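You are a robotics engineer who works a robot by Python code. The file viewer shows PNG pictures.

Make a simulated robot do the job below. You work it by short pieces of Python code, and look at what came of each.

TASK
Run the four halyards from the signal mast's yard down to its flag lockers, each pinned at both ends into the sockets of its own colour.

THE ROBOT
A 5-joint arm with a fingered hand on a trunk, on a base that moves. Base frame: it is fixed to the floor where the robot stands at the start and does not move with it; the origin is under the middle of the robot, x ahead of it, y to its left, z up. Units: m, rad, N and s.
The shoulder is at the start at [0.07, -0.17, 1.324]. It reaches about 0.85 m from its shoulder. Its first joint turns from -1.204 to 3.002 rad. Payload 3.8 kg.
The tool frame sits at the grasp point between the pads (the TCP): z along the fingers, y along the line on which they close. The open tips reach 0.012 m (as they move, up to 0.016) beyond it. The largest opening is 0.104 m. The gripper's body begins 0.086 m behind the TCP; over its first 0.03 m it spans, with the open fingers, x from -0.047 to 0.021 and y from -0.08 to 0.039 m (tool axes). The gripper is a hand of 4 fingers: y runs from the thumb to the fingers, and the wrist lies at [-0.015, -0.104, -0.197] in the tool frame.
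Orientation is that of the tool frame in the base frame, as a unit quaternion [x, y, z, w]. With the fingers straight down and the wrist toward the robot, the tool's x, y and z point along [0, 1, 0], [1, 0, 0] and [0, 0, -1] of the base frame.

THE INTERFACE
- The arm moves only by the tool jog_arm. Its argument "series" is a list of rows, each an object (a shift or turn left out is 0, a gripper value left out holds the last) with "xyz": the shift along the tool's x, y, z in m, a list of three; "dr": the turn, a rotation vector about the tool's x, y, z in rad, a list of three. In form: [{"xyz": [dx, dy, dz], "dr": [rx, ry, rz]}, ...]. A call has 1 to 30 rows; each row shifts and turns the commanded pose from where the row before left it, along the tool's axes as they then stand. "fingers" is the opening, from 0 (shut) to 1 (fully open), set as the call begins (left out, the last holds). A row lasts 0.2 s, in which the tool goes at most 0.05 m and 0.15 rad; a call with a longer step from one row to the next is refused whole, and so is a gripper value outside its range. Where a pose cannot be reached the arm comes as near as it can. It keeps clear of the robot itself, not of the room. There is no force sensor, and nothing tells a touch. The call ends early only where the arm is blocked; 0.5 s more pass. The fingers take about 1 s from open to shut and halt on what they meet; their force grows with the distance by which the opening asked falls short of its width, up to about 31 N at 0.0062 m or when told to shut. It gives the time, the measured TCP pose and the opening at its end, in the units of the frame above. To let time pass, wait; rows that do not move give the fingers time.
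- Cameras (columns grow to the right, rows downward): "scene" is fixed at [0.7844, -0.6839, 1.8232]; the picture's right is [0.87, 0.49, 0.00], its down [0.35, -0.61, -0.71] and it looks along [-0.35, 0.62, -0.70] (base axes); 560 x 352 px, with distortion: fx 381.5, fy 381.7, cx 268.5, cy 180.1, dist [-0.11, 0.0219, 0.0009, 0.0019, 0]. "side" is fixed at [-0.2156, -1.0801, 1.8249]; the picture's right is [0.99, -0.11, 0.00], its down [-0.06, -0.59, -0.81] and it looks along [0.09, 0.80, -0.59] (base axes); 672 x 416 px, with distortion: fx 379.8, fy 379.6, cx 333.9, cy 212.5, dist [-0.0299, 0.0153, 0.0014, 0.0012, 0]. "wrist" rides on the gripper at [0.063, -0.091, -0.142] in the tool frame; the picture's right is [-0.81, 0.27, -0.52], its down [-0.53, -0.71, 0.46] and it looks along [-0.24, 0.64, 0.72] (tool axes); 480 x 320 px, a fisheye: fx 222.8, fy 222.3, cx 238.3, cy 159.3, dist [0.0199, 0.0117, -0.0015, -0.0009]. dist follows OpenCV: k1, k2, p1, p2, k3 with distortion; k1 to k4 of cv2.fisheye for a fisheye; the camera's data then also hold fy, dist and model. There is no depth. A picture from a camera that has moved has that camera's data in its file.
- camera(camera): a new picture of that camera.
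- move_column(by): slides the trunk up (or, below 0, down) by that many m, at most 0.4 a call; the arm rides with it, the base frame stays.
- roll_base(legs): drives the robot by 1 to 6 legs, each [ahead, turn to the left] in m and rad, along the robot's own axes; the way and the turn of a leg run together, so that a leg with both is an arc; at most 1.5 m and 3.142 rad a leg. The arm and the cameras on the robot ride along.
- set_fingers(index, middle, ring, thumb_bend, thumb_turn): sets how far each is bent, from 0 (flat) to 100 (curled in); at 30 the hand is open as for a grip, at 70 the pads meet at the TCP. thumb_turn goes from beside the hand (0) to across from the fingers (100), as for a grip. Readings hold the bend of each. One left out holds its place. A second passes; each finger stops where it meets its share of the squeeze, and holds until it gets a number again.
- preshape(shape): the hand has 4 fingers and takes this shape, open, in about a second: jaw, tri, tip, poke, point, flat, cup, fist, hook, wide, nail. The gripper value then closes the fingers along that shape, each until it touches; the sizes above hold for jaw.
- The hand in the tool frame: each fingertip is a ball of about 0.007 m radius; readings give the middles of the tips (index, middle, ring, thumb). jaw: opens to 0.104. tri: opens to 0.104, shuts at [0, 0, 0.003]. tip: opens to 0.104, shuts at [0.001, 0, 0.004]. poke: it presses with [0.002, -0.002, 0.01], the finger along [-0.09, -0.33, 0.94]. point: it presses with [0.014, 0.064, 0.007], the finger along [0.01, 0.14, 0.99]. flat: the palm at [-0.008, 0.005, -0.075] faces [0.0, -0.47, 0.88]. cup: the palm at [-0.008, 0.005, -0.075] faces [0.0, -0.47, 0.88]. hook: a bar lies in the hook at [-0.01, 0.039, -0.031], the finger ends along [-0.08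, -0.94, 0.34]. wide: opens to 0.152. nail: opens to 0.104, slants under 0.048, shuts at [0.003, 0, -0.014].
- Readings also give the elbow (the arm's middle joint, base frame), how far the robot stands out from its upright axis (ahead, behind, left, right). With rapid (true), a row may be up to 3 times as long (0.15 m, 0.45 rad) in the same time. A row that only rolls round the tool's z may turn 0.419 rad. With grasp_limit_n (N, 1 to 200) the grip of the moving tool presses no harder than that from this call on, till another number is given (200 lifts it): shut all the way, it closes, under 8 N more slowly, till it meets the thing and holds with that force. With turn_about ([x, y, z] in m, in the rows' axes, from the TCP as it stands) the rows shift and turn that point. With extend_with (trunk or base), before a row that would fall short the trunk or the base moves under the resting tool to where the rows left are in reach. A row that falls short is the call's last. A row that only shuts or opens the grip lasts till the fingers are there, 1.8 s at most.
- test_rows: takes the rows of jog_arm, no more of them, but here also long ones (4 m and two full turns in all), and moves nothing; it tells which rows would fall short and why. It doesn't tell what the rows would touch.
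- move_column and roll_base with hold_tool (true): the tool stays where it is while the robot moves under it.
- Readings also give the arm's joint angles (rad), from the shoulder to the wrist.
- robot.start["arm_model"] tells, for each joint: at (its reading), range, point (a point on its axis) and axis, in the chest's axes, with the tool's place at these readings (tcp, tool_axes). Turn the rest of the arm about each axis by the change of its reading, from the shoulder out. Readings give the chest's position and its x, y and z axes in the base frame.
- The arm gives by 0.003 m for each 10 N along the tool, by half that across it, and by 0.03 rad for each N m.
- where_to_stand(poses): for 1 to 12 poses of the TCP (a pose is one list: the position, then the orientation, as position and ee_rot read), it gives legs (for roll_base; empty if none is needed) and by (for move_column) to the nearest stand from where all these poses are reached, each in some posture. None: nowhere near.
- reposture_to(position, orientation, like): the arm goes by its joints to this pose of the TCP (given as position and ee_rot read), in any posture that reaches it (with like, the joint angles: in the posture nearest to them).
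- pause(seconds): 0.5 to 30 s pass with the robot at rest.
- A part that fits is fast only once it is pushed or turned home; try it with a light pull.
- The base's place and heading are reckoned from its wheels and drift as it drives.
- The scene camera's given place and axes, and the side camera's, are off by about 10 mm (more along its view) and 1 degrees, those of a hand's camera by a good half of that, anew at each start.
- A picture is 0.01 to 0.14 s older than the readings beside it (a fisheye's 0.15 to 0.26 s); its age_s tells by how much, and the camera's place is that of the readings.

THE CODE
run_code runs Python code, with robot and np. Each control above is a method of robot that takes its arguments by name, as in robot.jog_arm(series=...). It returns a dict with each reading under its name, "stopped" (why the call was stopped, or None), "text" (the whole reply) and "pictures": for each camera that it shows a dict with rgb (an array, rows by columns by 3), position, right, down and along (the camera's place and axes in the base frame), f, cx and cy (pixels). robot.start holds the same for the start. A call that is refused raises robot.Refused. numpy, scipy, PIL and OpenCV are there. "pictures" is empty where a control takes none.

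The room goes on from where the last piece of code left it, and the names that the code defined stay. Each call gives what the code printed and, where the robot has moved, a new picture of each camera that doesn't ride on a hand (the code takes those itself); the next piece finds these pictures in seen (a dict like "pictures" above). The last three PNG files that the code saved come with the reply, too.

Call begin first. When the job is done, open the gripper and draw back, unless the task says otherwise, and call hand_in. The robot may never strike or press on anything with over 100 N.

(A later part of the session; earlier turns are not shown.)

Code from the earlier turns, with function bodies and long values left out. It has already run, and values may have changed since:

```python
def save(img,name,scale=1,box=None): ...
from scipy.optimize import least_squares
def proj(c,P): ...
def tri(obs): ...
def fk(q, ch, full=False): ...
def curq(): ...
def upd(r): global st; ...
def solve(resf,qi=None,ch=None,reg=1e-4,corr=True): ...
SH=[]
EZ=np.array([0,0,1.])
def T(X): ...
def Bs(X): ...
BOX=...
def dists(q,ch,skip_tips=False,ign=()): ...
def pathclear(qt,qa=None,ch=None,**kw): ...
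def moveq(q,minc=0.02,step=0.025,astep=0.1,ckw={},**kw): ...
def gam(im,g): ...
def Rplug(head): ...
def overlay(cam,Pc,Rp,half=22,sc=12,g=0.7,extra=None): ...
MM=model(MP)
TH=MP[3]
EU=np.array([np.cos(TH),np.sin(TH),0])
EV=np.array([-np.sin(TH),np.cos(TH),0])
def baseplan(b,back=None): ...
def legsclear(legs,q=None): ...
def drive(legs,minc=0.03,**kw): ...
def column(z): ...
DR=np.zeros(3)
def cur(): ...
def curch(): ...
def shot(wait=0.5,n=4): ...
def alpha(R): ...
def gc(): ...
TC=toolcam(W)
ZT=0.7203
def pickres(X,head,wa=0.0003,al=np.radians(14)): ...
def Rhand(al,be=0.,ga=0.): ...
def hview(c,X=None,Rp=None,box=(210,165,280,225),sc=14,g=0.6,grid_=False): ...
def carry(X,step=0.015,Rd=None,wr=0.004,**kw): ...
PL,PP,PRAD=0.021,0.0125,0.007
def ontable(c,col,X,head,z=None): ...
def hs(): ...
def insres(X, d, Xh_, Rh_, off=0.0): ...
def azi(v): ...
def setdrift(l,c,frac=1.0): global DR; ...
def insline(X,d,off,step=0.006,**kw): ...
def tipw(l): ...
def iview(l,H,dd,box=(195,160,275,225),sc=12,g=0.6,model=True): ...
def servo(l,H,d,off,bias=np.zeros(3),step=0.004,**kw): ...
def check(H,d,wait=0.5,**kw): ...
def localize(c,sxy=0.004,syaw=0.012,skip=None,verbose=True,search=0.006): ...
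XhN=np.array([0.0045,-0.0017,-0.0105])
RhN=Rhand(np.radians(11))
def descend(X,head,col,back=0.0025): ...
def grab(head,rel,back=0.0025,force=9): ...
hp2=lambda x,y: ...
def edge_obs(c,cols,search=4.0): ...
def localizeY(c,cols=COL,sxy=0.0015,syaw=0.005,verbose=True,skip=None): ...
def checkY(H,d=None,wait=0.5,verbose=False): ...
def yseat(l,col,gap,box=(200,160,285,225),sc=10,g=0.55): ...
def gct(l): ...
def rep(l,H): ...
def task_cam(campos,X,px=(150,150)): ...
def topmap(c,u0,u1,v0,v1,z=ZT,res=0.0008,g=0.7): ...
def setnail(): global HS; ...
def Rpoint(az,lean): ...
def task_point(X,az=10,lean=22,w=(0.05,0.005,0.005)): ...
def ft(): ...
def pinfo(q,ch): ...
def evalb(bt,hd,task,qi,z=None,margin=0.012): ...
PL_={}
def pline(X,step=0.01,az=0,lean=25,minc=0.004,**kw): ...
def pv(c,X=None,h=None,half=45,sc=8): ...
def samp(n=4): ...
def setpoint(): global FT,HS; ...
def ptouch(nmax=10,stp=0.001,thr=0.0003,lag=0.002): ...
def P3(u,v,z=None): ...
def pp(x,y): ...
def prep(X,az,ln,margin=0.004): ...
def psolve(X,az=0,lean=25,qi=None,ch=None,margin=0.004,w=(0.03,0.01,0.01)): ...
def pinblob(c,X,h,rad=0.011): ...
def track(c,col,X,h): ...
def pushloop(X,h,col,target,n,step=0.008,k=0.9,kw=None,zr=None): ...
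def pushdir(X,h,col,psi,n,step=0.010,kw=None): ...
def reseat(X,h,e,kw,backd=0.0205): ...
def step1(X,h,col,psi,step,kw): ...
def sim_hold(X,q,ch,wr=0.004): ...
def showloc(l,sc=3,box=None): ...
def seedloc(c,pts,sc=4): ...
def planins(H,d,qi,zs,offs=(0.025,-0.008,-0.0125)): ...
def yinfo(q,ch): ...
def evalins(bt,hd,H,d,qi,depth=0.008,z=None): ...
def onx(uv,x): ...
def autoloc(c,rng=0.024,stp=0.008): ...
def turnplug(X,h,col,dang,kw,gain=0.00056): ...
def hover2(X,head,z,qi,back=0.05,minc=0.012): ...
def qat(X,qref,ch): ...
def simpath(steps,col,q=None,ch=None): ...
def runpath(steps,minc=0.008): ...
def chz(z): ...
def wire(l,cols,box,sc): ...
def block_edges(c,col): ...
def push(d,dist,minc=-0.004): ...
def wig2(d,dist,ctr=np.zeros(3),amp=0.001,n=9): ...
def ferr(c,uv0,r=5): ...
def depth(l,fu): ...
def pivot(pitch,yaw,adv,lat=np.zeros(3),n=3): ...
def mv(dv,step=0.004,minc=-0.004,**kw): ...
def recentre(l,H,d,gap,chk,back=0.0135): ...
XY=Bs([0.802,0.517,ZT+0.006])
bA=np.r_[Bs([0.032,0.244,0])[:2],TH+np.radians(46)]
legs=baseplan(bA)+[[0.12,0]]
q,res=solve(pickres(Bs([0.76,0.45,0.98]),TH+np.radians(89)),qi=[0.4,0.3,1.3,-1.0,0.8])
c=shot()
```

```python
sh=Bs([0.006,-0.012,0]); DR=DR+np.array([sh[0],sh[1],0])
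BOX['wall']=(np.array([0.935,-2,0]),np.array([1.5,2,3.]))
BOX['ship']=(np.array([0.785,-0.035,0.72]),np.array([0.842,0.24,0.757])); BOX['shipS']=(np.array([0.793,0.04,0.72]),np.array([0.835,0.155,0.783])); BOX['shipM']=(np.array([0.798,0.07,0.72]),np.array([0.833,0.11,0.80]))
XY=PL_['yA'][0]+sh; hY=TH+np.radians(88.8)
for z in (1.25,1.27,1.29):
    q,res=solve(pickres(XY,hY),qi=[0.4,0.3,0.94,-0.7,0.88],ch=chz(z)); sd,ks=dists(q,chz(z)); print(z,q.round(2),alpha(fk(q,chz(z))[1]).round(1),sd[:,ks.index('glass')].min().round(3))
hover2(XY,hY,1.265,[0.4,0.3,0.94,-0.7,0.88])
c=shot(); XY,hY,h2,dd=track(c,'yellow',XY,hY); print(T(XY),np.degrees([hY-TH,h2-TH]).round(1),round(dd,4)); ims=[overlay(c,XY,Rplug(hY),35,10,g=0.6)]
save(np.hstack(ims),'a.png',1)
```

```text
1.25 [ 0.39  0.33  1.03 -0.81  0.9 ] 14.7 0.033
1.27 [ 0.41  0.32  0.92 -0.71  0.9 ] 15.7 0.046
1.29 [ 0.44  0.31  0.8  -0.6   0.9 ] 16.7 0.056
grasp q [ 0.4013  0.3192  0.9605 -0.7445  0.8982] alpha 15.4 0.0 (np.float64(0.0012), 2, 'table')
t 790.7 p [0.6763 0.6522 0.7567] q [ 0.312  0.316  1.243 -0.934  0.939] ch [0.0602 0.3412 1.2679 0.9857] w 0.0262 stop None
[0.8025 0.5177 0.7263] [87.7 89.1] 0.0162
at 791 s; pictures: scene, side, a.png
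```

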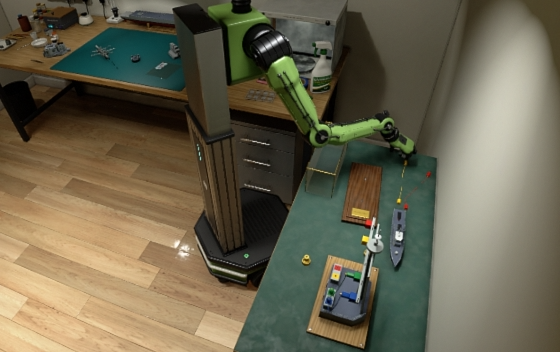

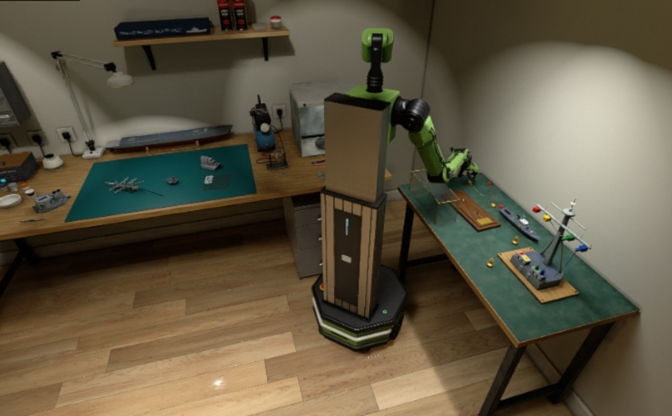

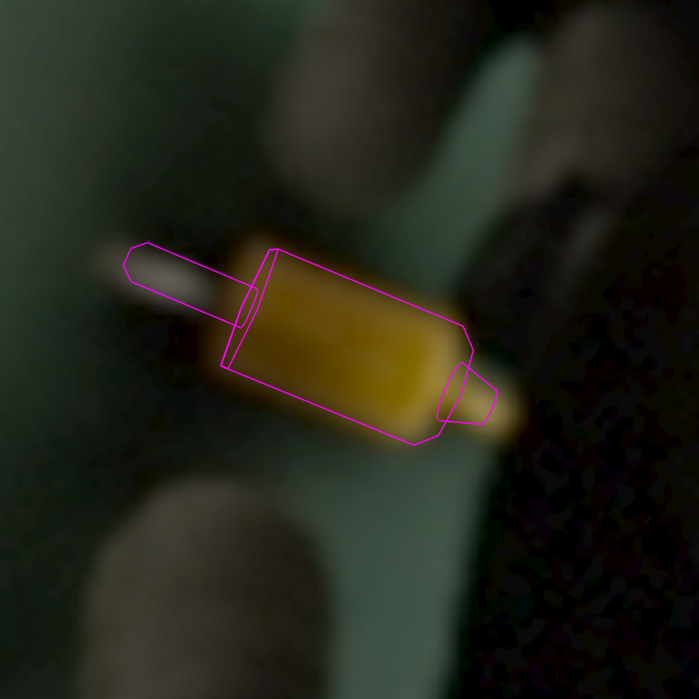

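```python
hY=TH+np.radians(88.3)
X2,h2,rel,im=descend(XY,hY,'yellow'); save(im,'a.png',1)
def simleg(ch,a,t):
    ch=ch.copy()
    for i in range(20): ch[3]+=t/40; ch[:2]+=a/20*np.array([np.cos(ch[3]),np.sin(ch[3])]); ch[3]+=t/40
    return ch
ch=curch().copy(); q=sim_hold(Bs([0.785,0.48,0.86]),curq(),ch); ch[2]=1.465; q=sim_hold(Bs([0.78,0.33,1.055]),q,ch)
ch=simleg(ch,-0.30,0); print(T(np.r_[ch[:2],0]),T(fk(q,ch)[0])); ch=simleg(ch,0,-0.384); print(T(fk(q,ch)[0]))
q=sim_hold(Bs([0.50,0.08,1.05]),q,ch); ch=simleg(ch,0.085,-0.49); print(T(np.r_[ch[:2],0]),np.degrees(ch[3]-TH),T(fk(q,ch)[0]))
ch[2]=1.23; q,res=solve(insres(MM['L','yellow'],-EZ,XhN,RhN,-0.009),qi=[0.21,0.04,1.49,-0.31,-1.43],ch=ch,corr=False); yinfo(q,ch); print(azi(fk(q,ch)[1][:,1]))
```

```text
rel [ 0.0047 -0.0004 -0.0079] dhead 5.0 alpha 15.4
[0.785 0.48  0.86 ] q [ 0.27  0.45  1.58 -1.29  0.98] err 0.0 alpha 11.0 lean -3.0 az -6.0 (np.float64(0.064), 17, 'glass')
[0.78  0.33  1.055] q [-0.04  0.73  1.76 -1.37  1.22] err 0.0 alpha 0.0 lean -9.0 az -13.0 (np.float64(0.1133), 3, 'wall')
[-0.0889  0.1082  0.    ] [0.5769 0.108  1.0403]
[ 0.5283 -0.1414  1.0403]
[0.5  0.08 1.05] q [ 0.19  0.27  1.81 -1.55  0.97] err 0.0 alpha 12.0 lean 9.0 az -25.0 (np.float64(0.2027), 3, 'yard')
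[-0.0063  0.1241  0.    ] -3.115757072648971 [ 0.4992 -0.1756  1.0352]
  q [ 0.22  0.1   1.29 -0.1  -1.36] z 1.23 y [ 0.68  0.74 -0.  ] z [ 0.72 -0.67 -0.19] [(2, 'lockers', 0.008), (3, 'lockers', 0.005), (5, 'lockers', 0.009)]
47.327743340973136
at 794 s; pictures: scene, side, a.png
```

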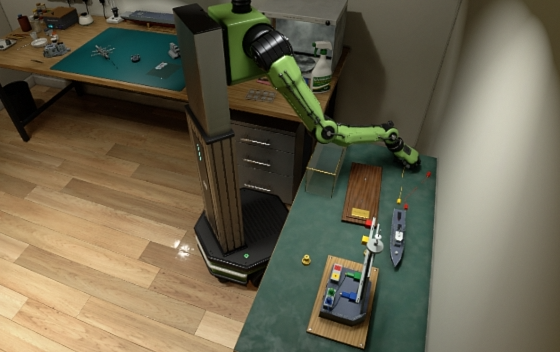

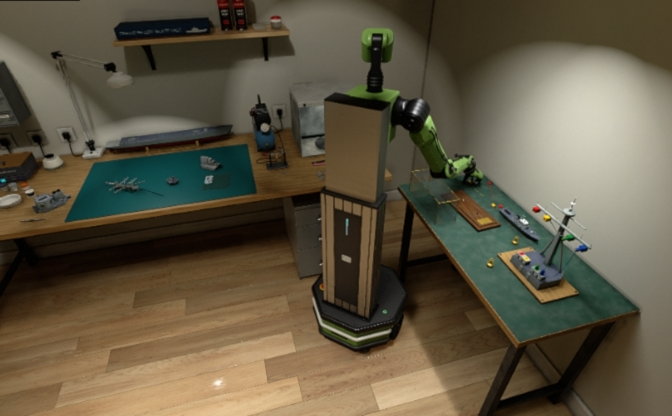

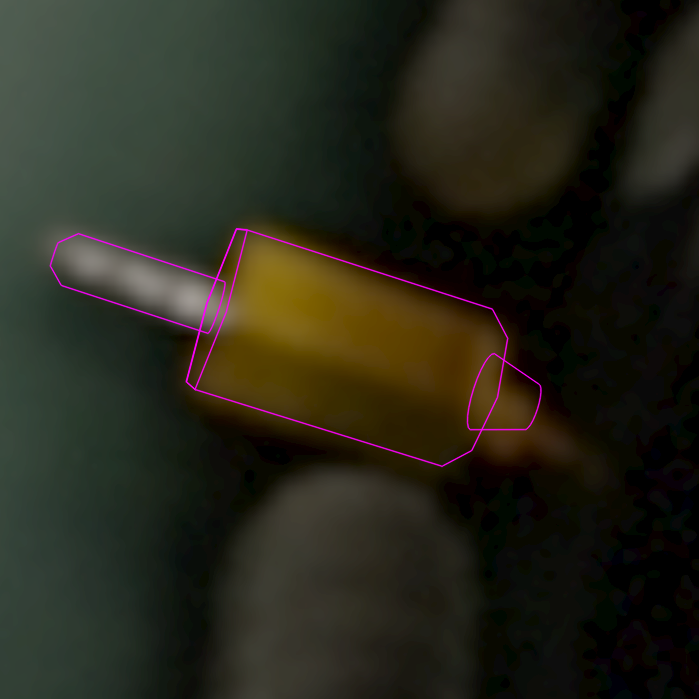

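```python
c0,ca,cb=grab(hY+np.radians(0.3),np.array([0.0043,-0.001,0]),back=0.003)
save(np.hstack([hview(x,box=(205,165,280,225),sc=8,g=0.5) for x in (c0,ca,cb)]),'a.png',1); print(alpha(c0['tool'][1]))
```

```text
0 0.7288 0.7279 -0.0007 | 1 0.7281 0.7271 -0.0005 | 2 0.7279 0.7268 0.0002 | 3 0.7277 0.7259 0.0004 | 4 0.7277 0.7269 0.0024 | 
[0.7068 0.6419 0.7287] [0.7069 0.6423 0.7278]
w 0.0078 [0.0026, 0.0103, -0.013] [0.002, -0.0132, -0.0158]
w 0.0074 [0.0026, 0.0103, -0.013] [0.0025, -0.0131, -0.0149]
w 0.007 [0.0026, 0.0103, -0.013] [0.0025, -0.0131, -0.0149]
15.30161695008903
at 802 s; pictures: scene, side, a.png
```

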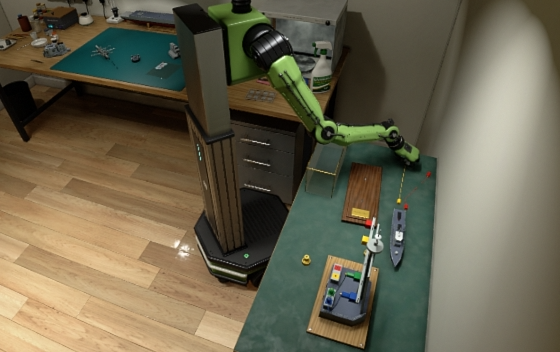

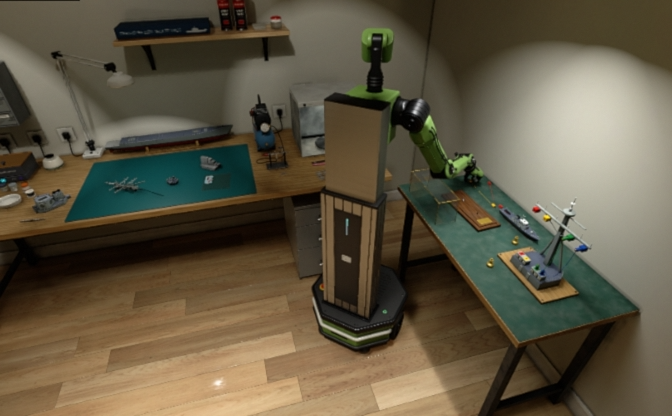

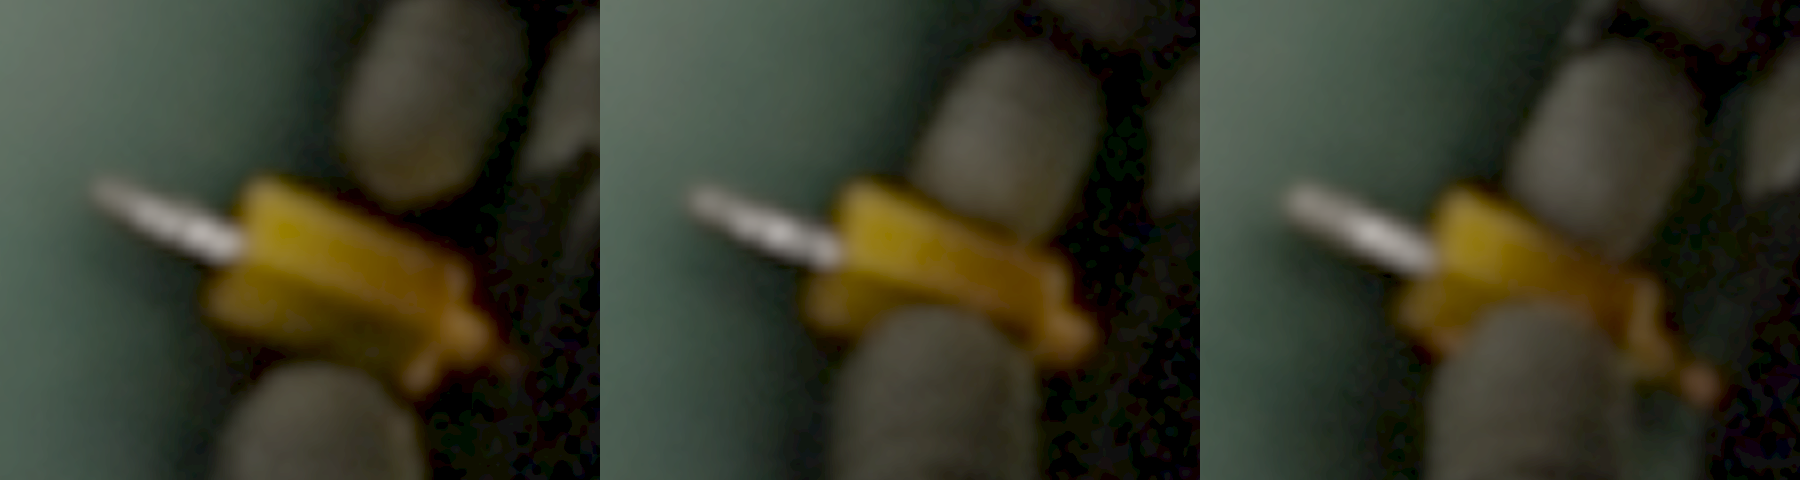

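```python
carry(Bs([0.785,0.47,0.86]),step=0.012); hs()
column(1.465); hs()
carry(Bs([0.78,0.33,1.055]),step=0.015); hs()
c=shot(0,2); save(hview(c,box=(205,165,280,225),sc=8),'a.png',1); save(gam(c['rgb'],0.6),'c.png',2)
```

```text
w 0.007 [0.0026, 0.0103, -0.013] [0.0025, -0.0131, -0.0149]
w 0.0061 [0.0041, 0.0091, -0.0131] [0.0025, -0.0131, -0.0149]
w 0.0061 [0.0041, 0.0091, -0.0131] [0.0025, -0.0131, -0.0149]
at 811 s; pictures: scene, side, a.png, c.png
```

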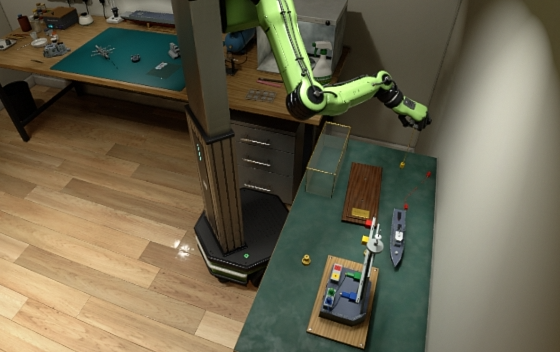

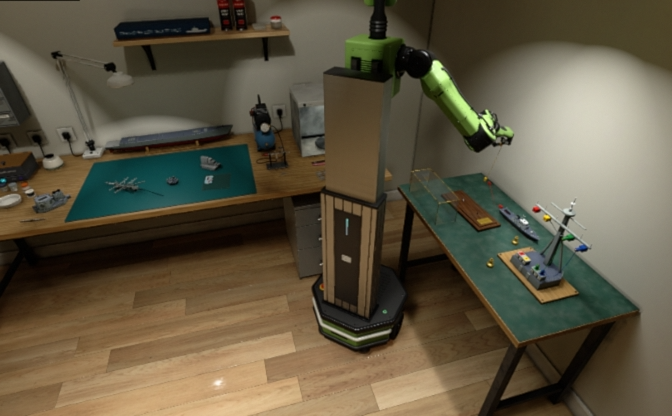

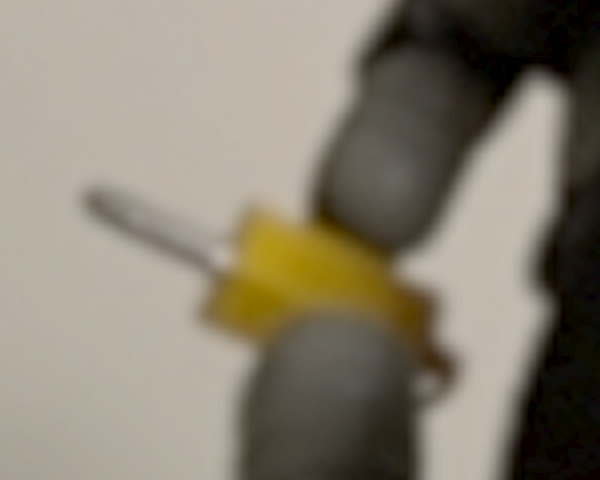

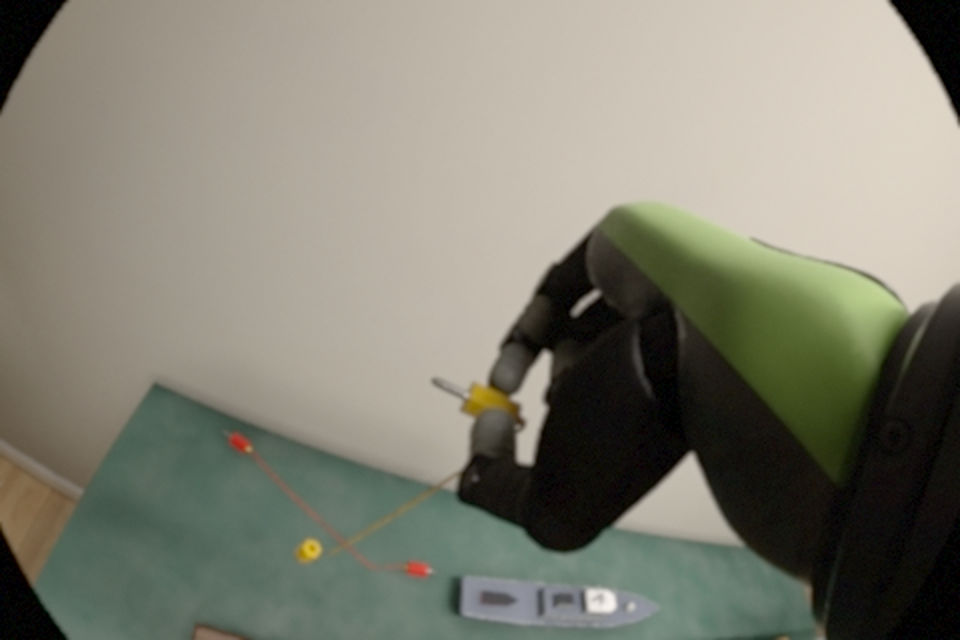

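```python
drive([[-0.30,0],[0,-0.384]]); hs()
carry(Bs([0.50,0.08,1.05]),step=0.025)
drive([[0.085,-0.49]]); hs(); print(T(gc()),T(np.r_[curch()[:2],0]),np.degrees(curch()[3]-TH))
c=shot(0.5,3); save(showloc(c,4)[:900,:1300],'a.png',1); save(gam(c['rgb'],0.6),'c.png',2)
```

```text
legs [[-0.3, 0.0], [0.0, -0.384]] (np.float64(0.1233), 2, 'yard') [-0.1051  0.0904  1.4624  0.6017]
t 816.8 p [ 0.5431 -0.0526  1.0405] q [-0.236  0.86   1.812 -1.023  1.456] ch [-0.1088  0.0857  1.4629  0.6052] w 0.0056 stop None
w 0.0056 [0.0032, 0.0093, -0.0132] [0.0043, -0.0136, -0.0151]
legs [[0.085, -0.49]] (np.float64(0.1533), 3, 'plat') [-0.0296  0.1157  1.4629  0.1151]
t 822.1 p [ 0.5286 -0.0909  1.033 ] q [ 0.065  0.3    1.874 -1.257  0.963] ch [-0.0279  0.117   1.4621  0.1193] w 0.0051 stop None
w 0.0051 [0.004, 0.009, -0.0131] [0.0031, -0.0136, -0.0153]
[ 0.5042 -0.1785  1.0478] [-0.0082  0.12    0.    ] -2.6800869974878054
at 823 s; pictures: scene, side, a.png, c.png
```

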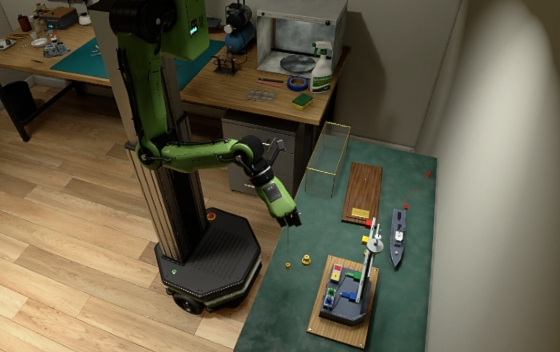

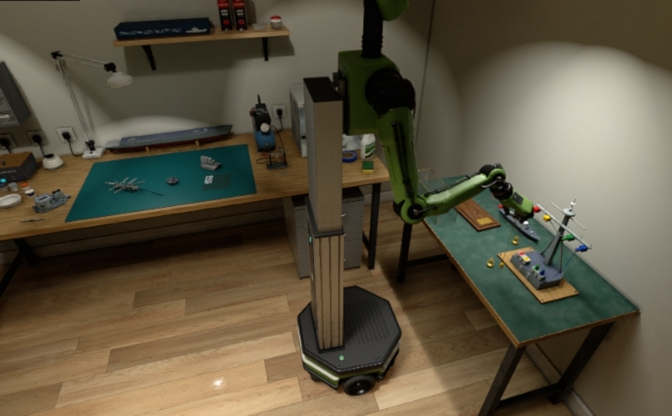

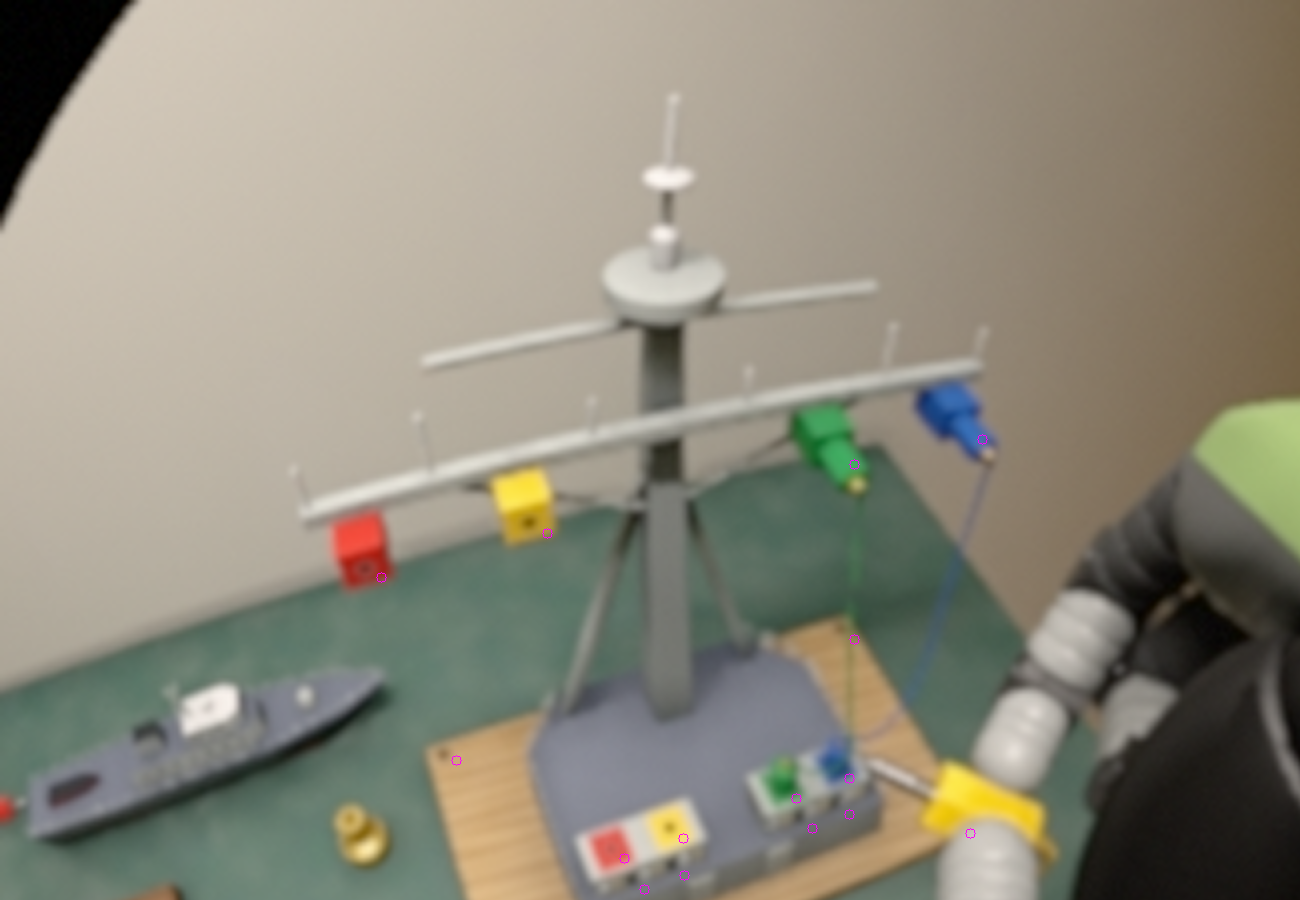

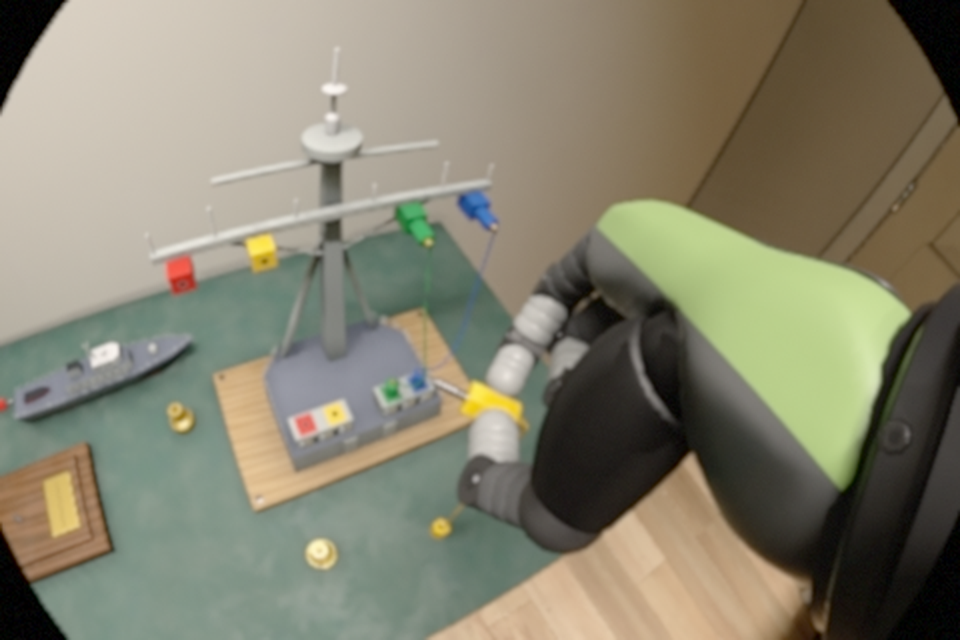

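```python
l=seedloc(c,{('Y','red'):(365,569),('Y','yellow'):(529,522),('L','red'):(612,850),('L','yellow'):(670,827),('S',2):(443,753),('S',3):(841,629),('S',0):(519,999)}); setdrift(l,c)
print(T(gc()),azi(cur()[1][:,0]))
Rd=fk(np.array([0.11,0.2,1.6,-1.0,0.6]),curch())[1]
carry(Bs([0.508,-0.188,0.985]),step=0.012,Rd=Rd)
upd(robot.pause(seconds=1.0))
carry(Bs([0.508,-0.188,0.972]),step=0.007)
carry(Bs([0.528,-0.230,0.945]),step=0.007)
carry(Bs([0.54,-0.245,0.91]),step=0.01); hs()
c=shot(0.5,3); l=localize(c,0.003,0.008)
XB,hB,h2,dd=track(l,'yellow',Bs([0.502,-0.222,ZT+0.006]),TH+np.radians(100)); print('B',T(XB),np.degrees([hB-TH,h2-TH]),dd)
save(showloc(l,3),'c.png',1); save(hview(c,box=(205,165,280,225)),'a.png',1)
```

```text
seed [ 0.0003  0.0021 -0.0164 -0.005  -0.0023 -0.0008] 0.4459008724612943
DR [-0.0023 -0.0048 -0.0504]
[ 0.497  -0.1805  1.0481] 42.787421015751626
w 0.0056 [0.0042, 0.0095, -0.0138] [0.0031, -0.0136, -0.0153]
loc [-0.0003 -0.0018 -0.0024 -0.001   0.0003 -0.0007] sd [0.0008 0.0007 0.0005] Lr:0.1 Ly:0.0 Yy:0.0 S0:0.2 S2:0.3 S3:0.6 F0:0.1 F1:0.1 F2:0.2 F3:0.0
B [ 0.5121 -0.2181  0.7263] [126.076  125.4756] 0.01478687895717075
at 832 s; pictures: scene, side, c.png, a.png
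```

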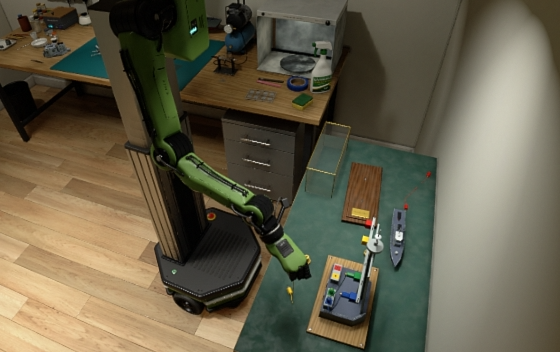

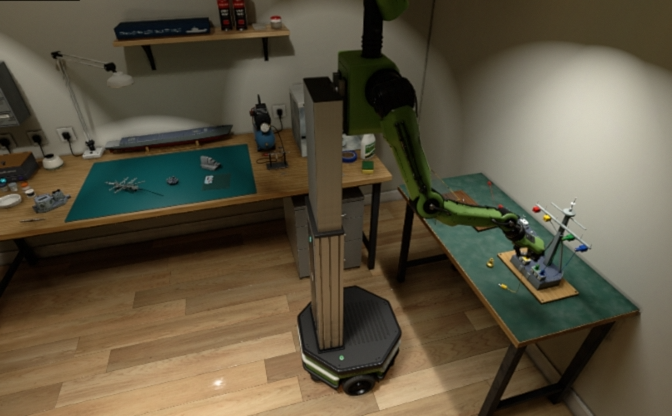

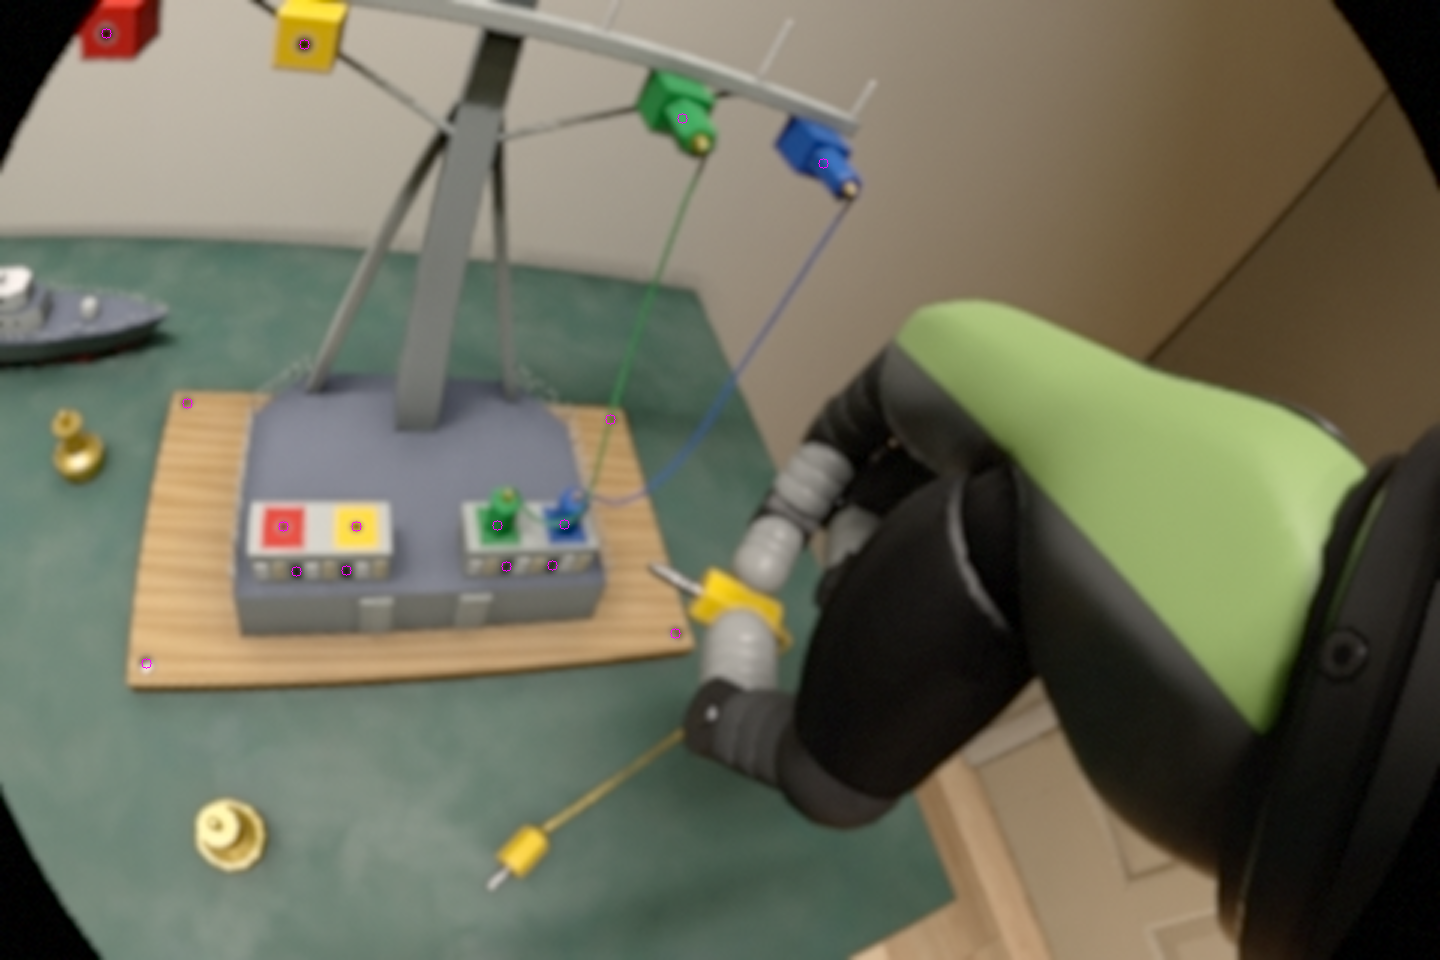

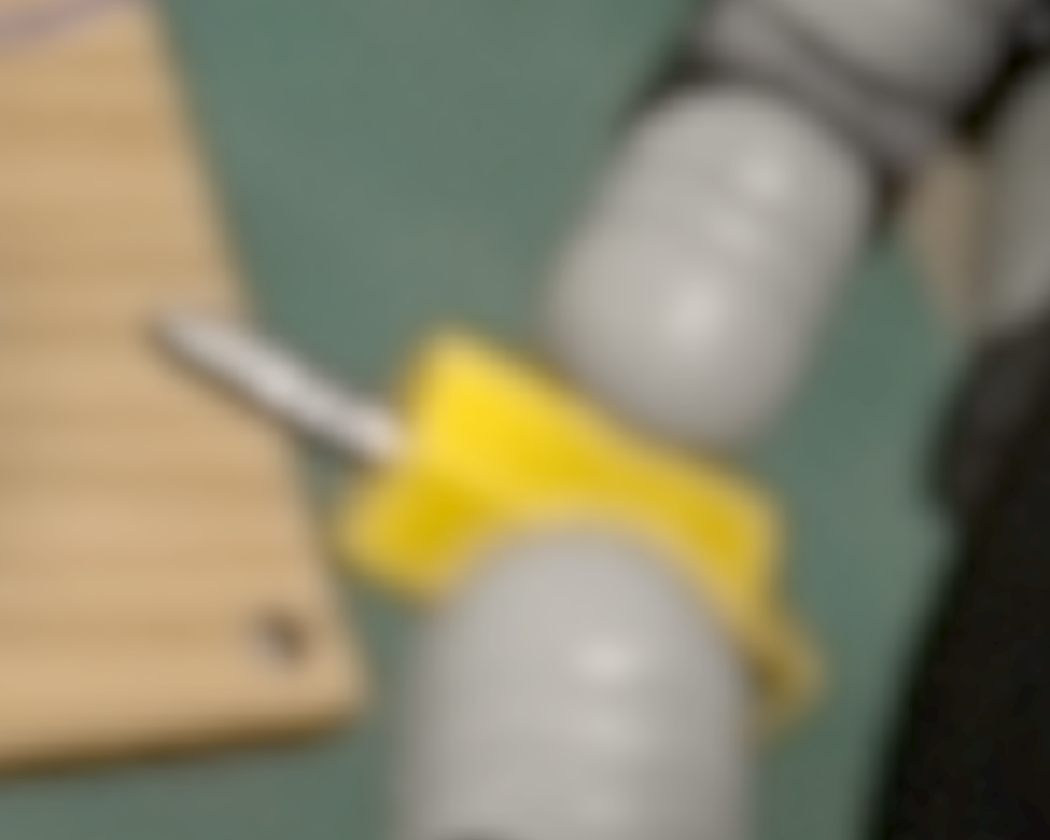

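```python
def keyfit(c,tip,fer,be0=np.radians(-2),sb=0.012,sy=0.0004,ymid=-0.0018,ferw=0.6):
    mid=np.array(c['st']['fingertips'])[[0,3]].mean(0); mid[1]=ymid
    def f(x):
        Rp=Rhand(x[3],x[4]); X=x[:3]; L=x[5]
        return np.r_[(proj(TC,X+Rp[:,0]*(PL/2+PP-0.0012))[0]-tip)/0.3,(proj(TC,X-Rp[:,0]*(PL/2+0.0025+L))[0]-fer)/ferw,((mid-X)@Rp[:,1])/sy,(x[4]-be0)/sb,L/0.002]
    s=least_squares(f,np.r_[mid,0.2,0,0],x_scale=[1e-3]*3+[.05,.05,1e-3]); x=s.x; Rp=Rhand(x[3],x[4])
    print('centre',x[:3],'al,be',np.degrees(x[3:5]),'L',x[5].round(4),'tip',x[:3]+Rp[:,0]*(PL/2+PP),'res',s.fun.round(1))
    return x[:3],Rp
print('on-table check'); keyfit(ca,np.array([205+100/8,165+201/8]),np.array([205+467/8,165+340/8]),ymid=-0.0014)
Xh,Rh=keyfit(c,hp2(168,330),hp2(768,640))
H=MM['L','yellow']; d=-EZ; Bback=XB-0.0145*Rplug(hB)[:,0]
planins(H,d,[0.21,0.04,1.49,-0.31,-1.43],(1.22,),offs=(0.025,-0.009))
carry(Bs([0.54,-0.225,0.905]),step=0.02); column(1.35); carry(Bs([0.54,-0.215,0.905]),step=0.025); column(1.24); print(T(gc()))
q,res=solve(insres(H-0.045*EU-0.01*EV,d,Xh,Rh,0.03),qi=[0.21,0.04,1.49,-0.31,-1.43]); print(q,pathclear(q))
for s_ in np.linspace(0,1,5):
    p,R=fk(curq()+(q-curq())*s_,curch()); g=p+R@(Xh-0.0145*Rh[:,0]); print(T(g),round(np.linalg.norm(g-Bback),3))
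```

```text
on-table check
centre [ 0.0043 -0.0015 -0.0112] al,be [14.9303 -1.9886] L 0.0008 tip [ 0.0265 -0.0023 -0.0053] res [ 0.   0.  -0.1 -0.1  0.   0.   0.4]
centre [ 0.0049 -0.0019 -0.0086] al,be [ 2.5348 -1.919 ] L 0.0019 tip [ 0.0279 -0.0027 -0.0076] res [ 0.1  0.1 -0.1 -0.2  0.1  0.1  0.9]
1.22 0.025 [ 0.22  0.09  1.35 -0.01 -1.43] 0.0 yaz 48.0 []
1.22 -0.009 [ 0.24  0.09  1.2   0.12 -1.43] 0.0 yaz 48.0 [(0, 'lockers', np.float64(0.009)), (1, 'lockers', np.float64(0.008)), (2, 'lockers', np.float64(0.008)), (3, 'lockers', np.float64(0.002)), (4, 'lockers', np.float64(0.011)), (5, 'lockers', np.float64(0.004)), (15, 'table', np.float64(0.008)), (16, 'table', np.float64(0.011))]
[ 0.5415 -0.2142  0.7938]
[ 0.0833  0.1346  1.4629  0.0068 -1.3833] (np.float64(0.0214), 2, 'lockers')
[ 0.5355 -0.222   0.7865] 0.062
[ 0.5578 -0.2105  0.7877] 0.074
[ 0.5782 -0.1993  0.8007] 0.099
[ 0.5919 -0.1856  0.8259] 0.13
[ 0.5933 -0.1678  0.8606] 0.165
at 839 s; pictures: scene, side
```

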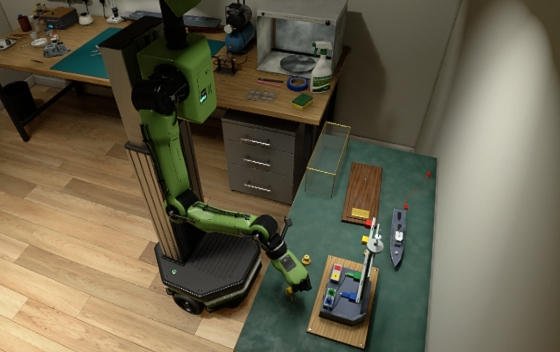

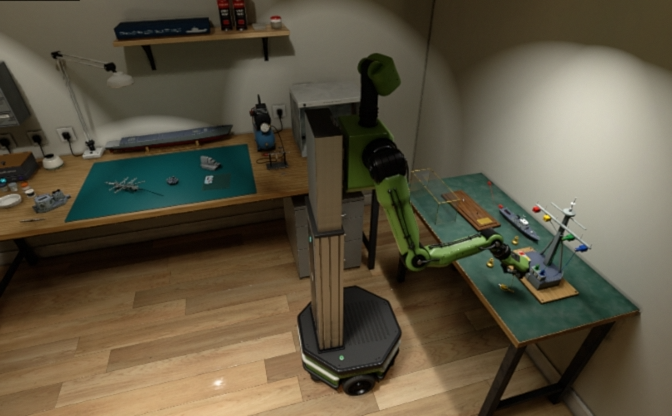

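```python
BE=np.radians(1.5)
Xh,Rh=keyfit(c,hp2(168,330),hp2(768,640),be0=BE,ymid=-0.0017)
carry(Bs([0.54,-0.21,0.815]),step=0.02)
q,res=solve(insres(H-0.045*EU-0.01*EV,d,Xh,Rh,0.03),qi=[0.21,0.04,1.49,-0.31,-1.43]); print(q,pathclear(q))
moveq(q,minc=0.015,astep=0.13); insline(H,d,0.018,0.012); hs()
c=shot(); l=localize(c,0.003,0.008); t_,d_=tipw(l); print('tip-hole',(T(t_-H)*1000).round(1),T(d_))
save(hview(c,box=(205,165,280,225)),'a.png',1); save(showloc(l,3),'c.png',1)
```

```text
centre [ 0.0045 -0.0017 -0.0083] al,be [8.0912 1.5244] L 0.001 tip [ 0.0272 -0.0011 -0.005 ] res [ 0.   0.  -0.1 -0.1  0.   0.   0.5]
[ 0.0873  0.1347  1.5443 -0.1939 -1.3713] (np.float64(0.0328), 2, 'lockers')
w 0.0055 [0.0042, 0.0095, -0.0138] [0.0031, -0.0136, -0.0153]
loc [-0.0022 -0.0003  0.0005  0.0009 -0.001  -0.    ] sd [0.0008 0.001  0.0005] F0:0.2 F1:0.2 F2:0.2 F3:0.2
tip-hole [ 1.   0.3 18. ] [-0.0015 -0.0011 -1.    ]
at 846 s; pictures: scene, side, a.png, c.png
```

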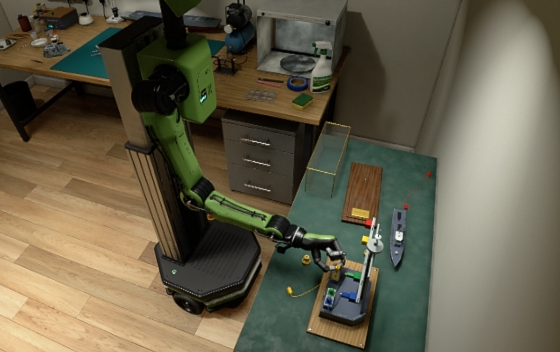

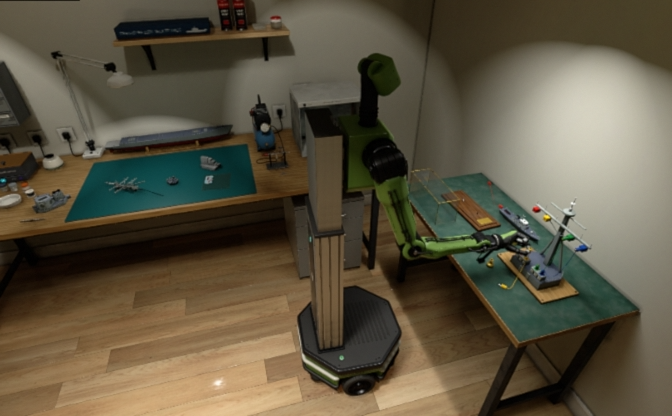

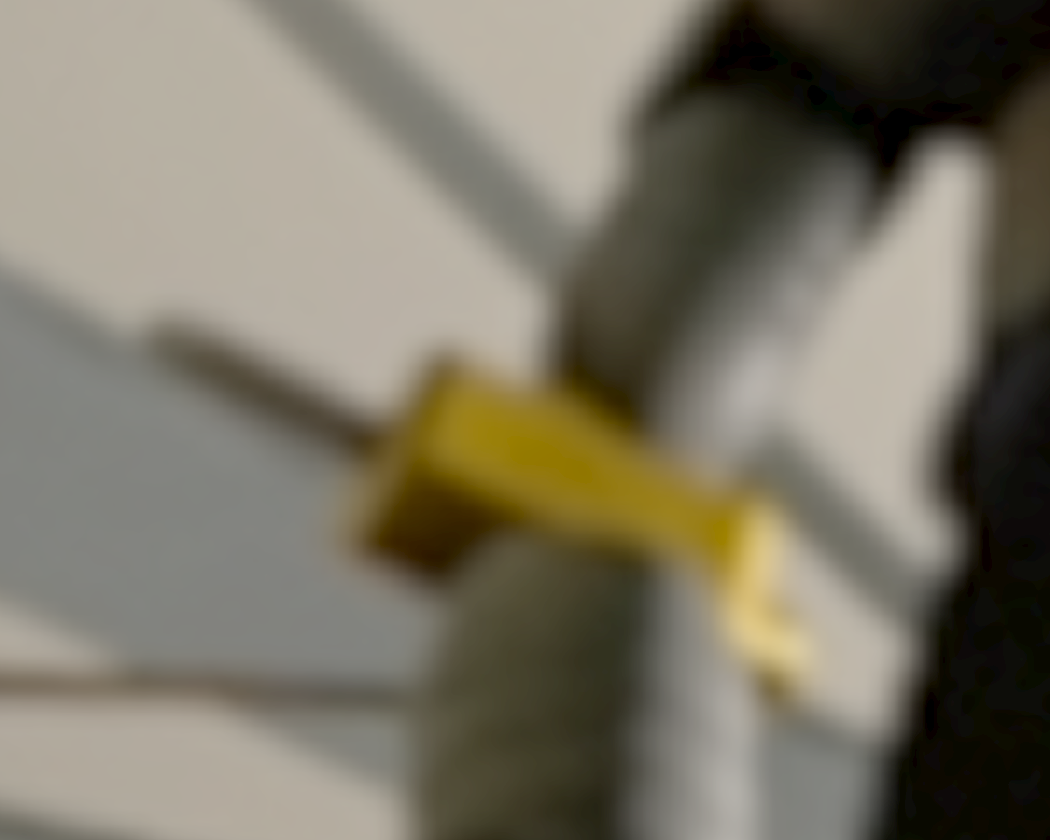

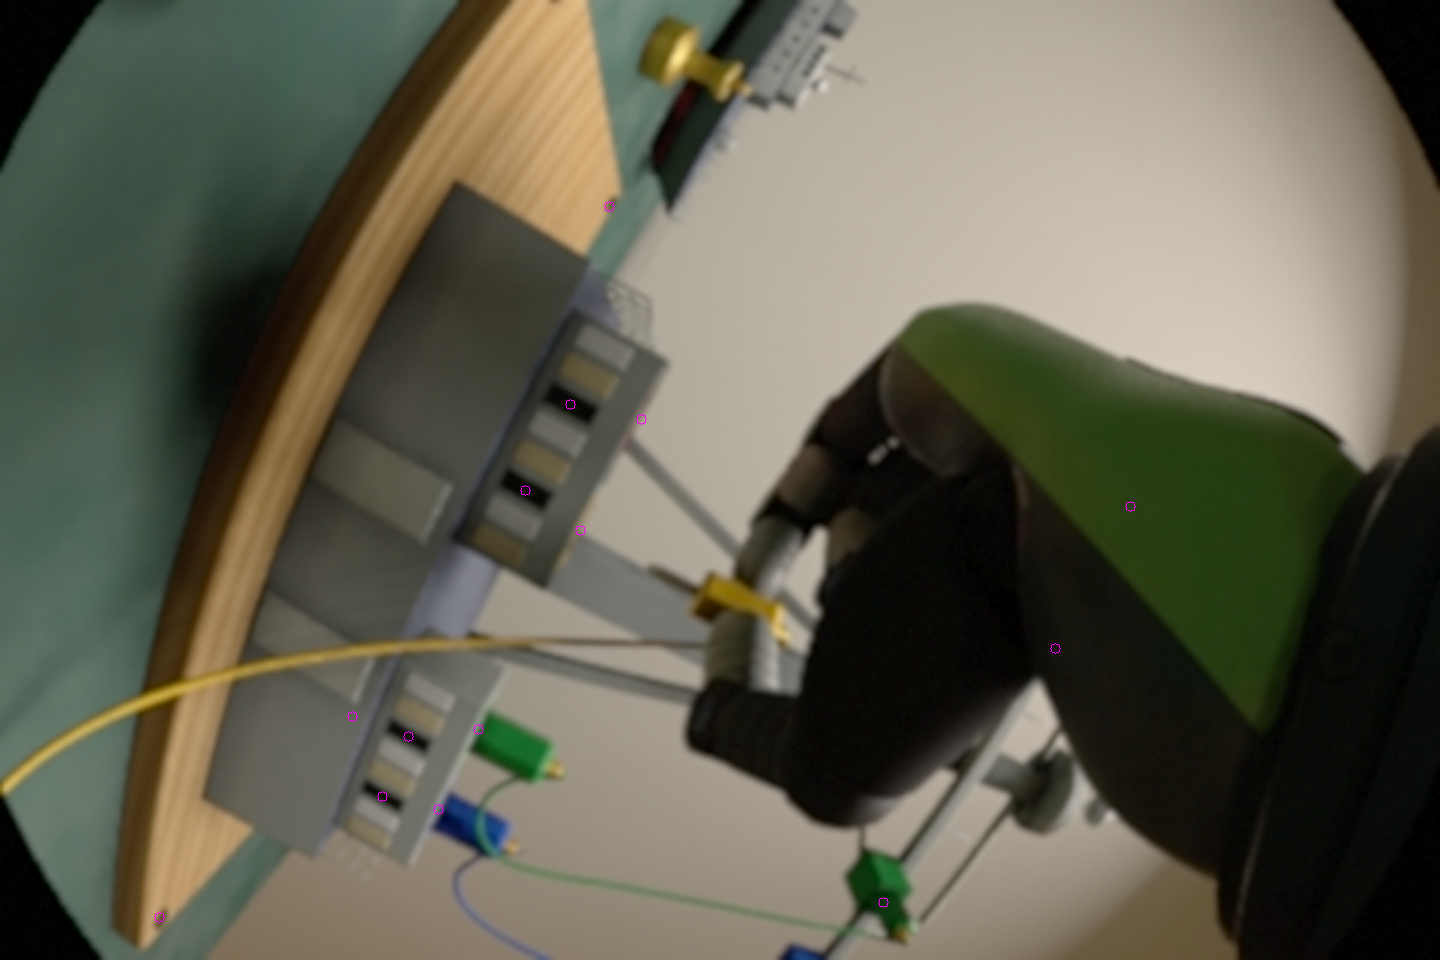

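```python
Xh,Rh=keyfit(c,hp2(170,339),hp2(765,640),be0=BE,ymid=-0.0017)
l=localize(c,0.003,0.008)
servo(l,H,d,0.007); l=check(H,d)
for i in range(3):
    servo(l,H,d,0.002); l=check(H,d); e=T(tipw(l)[0]-H)
    if np.hypot(e[0],e[1])<0.0006: break
localize(SH[-1],0.002,0.005); yinfo(curq(),curch())
save(iview(l,H,d),'a.png',1)
```

```text
centre [ 0.0041 -0.0017 -0.0079] al,be [8.9395 1.513 ] L 0.0006 tip [ 0.0268 -0.0011 -0.0044] res [ 0.   0.  -0.  -0.1  0.   0.   0.3]
loc [-0.0022 -0.0003  0.0005  0.0009 -0.001  -0.    ] sd [0.0008 0.001  0.0005] F0:0.2 F1:0.2 F2:0.2 F3:0.2
tip-hole mm [0.7 0.  6.4] dir [-0.005 -0.002 -1.   ] n 4 w 0.0055
tip-hole mm [-0.4  0.4  2. ] dir [ 0.003  0.002 -1.   ] n 4 w 0.0055
loc [-0.0076 -0.0019 -0.0003 -0.0005 -0.0001  0.0005] sd [0.0006 0.0007 0.0006] F0:0.2 F1:0.1 F2:0.0 F3:0.1
  q [ 0.23  0.08  1.27 -0.07 -1.4 ] z 1.24 y [ 0.68  0.74 -0.02] z [ 0.72 -0.67 -0.16] []
at 848 s; pictures: scene, side, a.png
```

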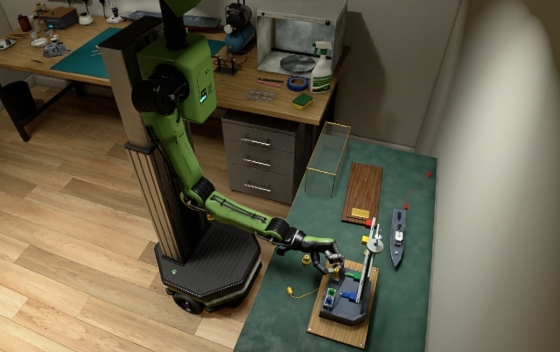

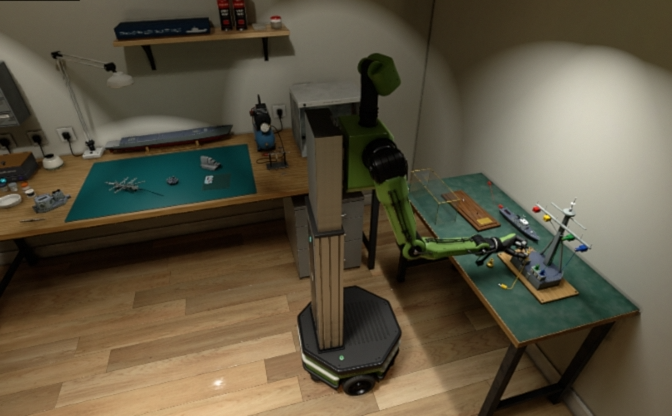

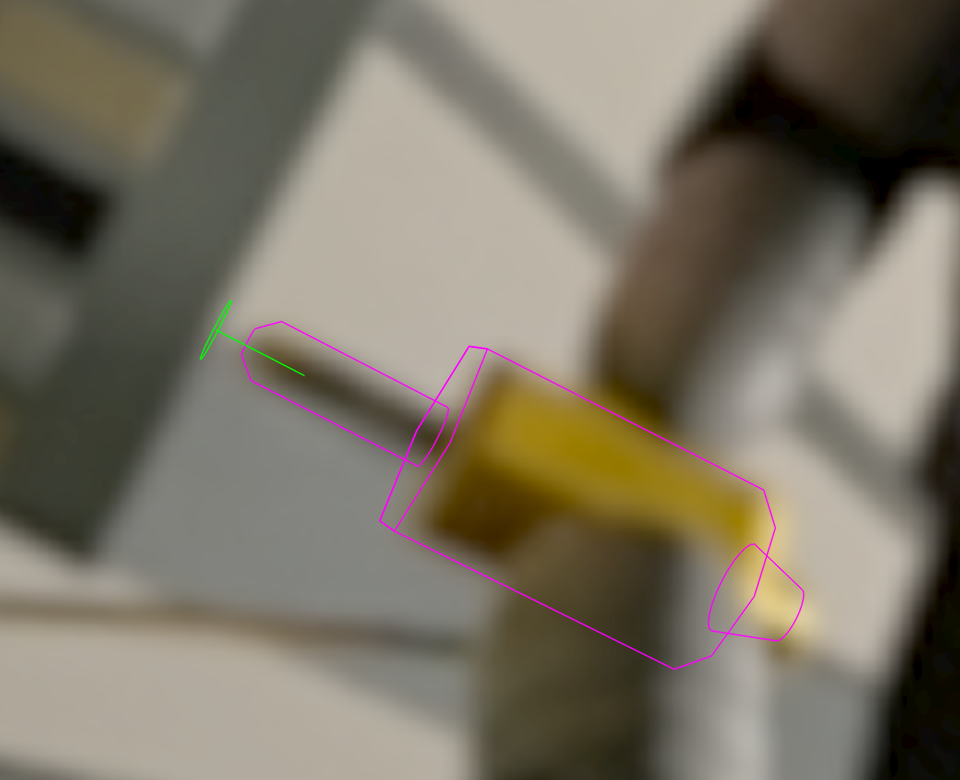

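```python
ims=[iview(l,H,d,sc=7)]
servo(l,H,d,-0.0028,step=0.002,minc=0.0); l=check(H,d); ims.append(iview(l,H,d,sc=7))
push(d,0.0025); l=check(H,d); hs(); ims.append(iview(l,H,d,sc=7))
save(np.hstack(ims),'a.png',1)
```

```text
tip-hole mm [-0.  -0.2 -2.4] dir [ 0.002  0.004 -1.   ] n 4 w 0.0056
tip-hole mm [-0.2  0.5 -4.4] dir [ 0.004  0.004 -1.   ] n 4 w 0.0055
w 0.0055 [0.0035, 0.0086, -0.0126] [0.0031, -0.0136, -0.0153]
at 851 s; pictures: scene, side, a.png
```

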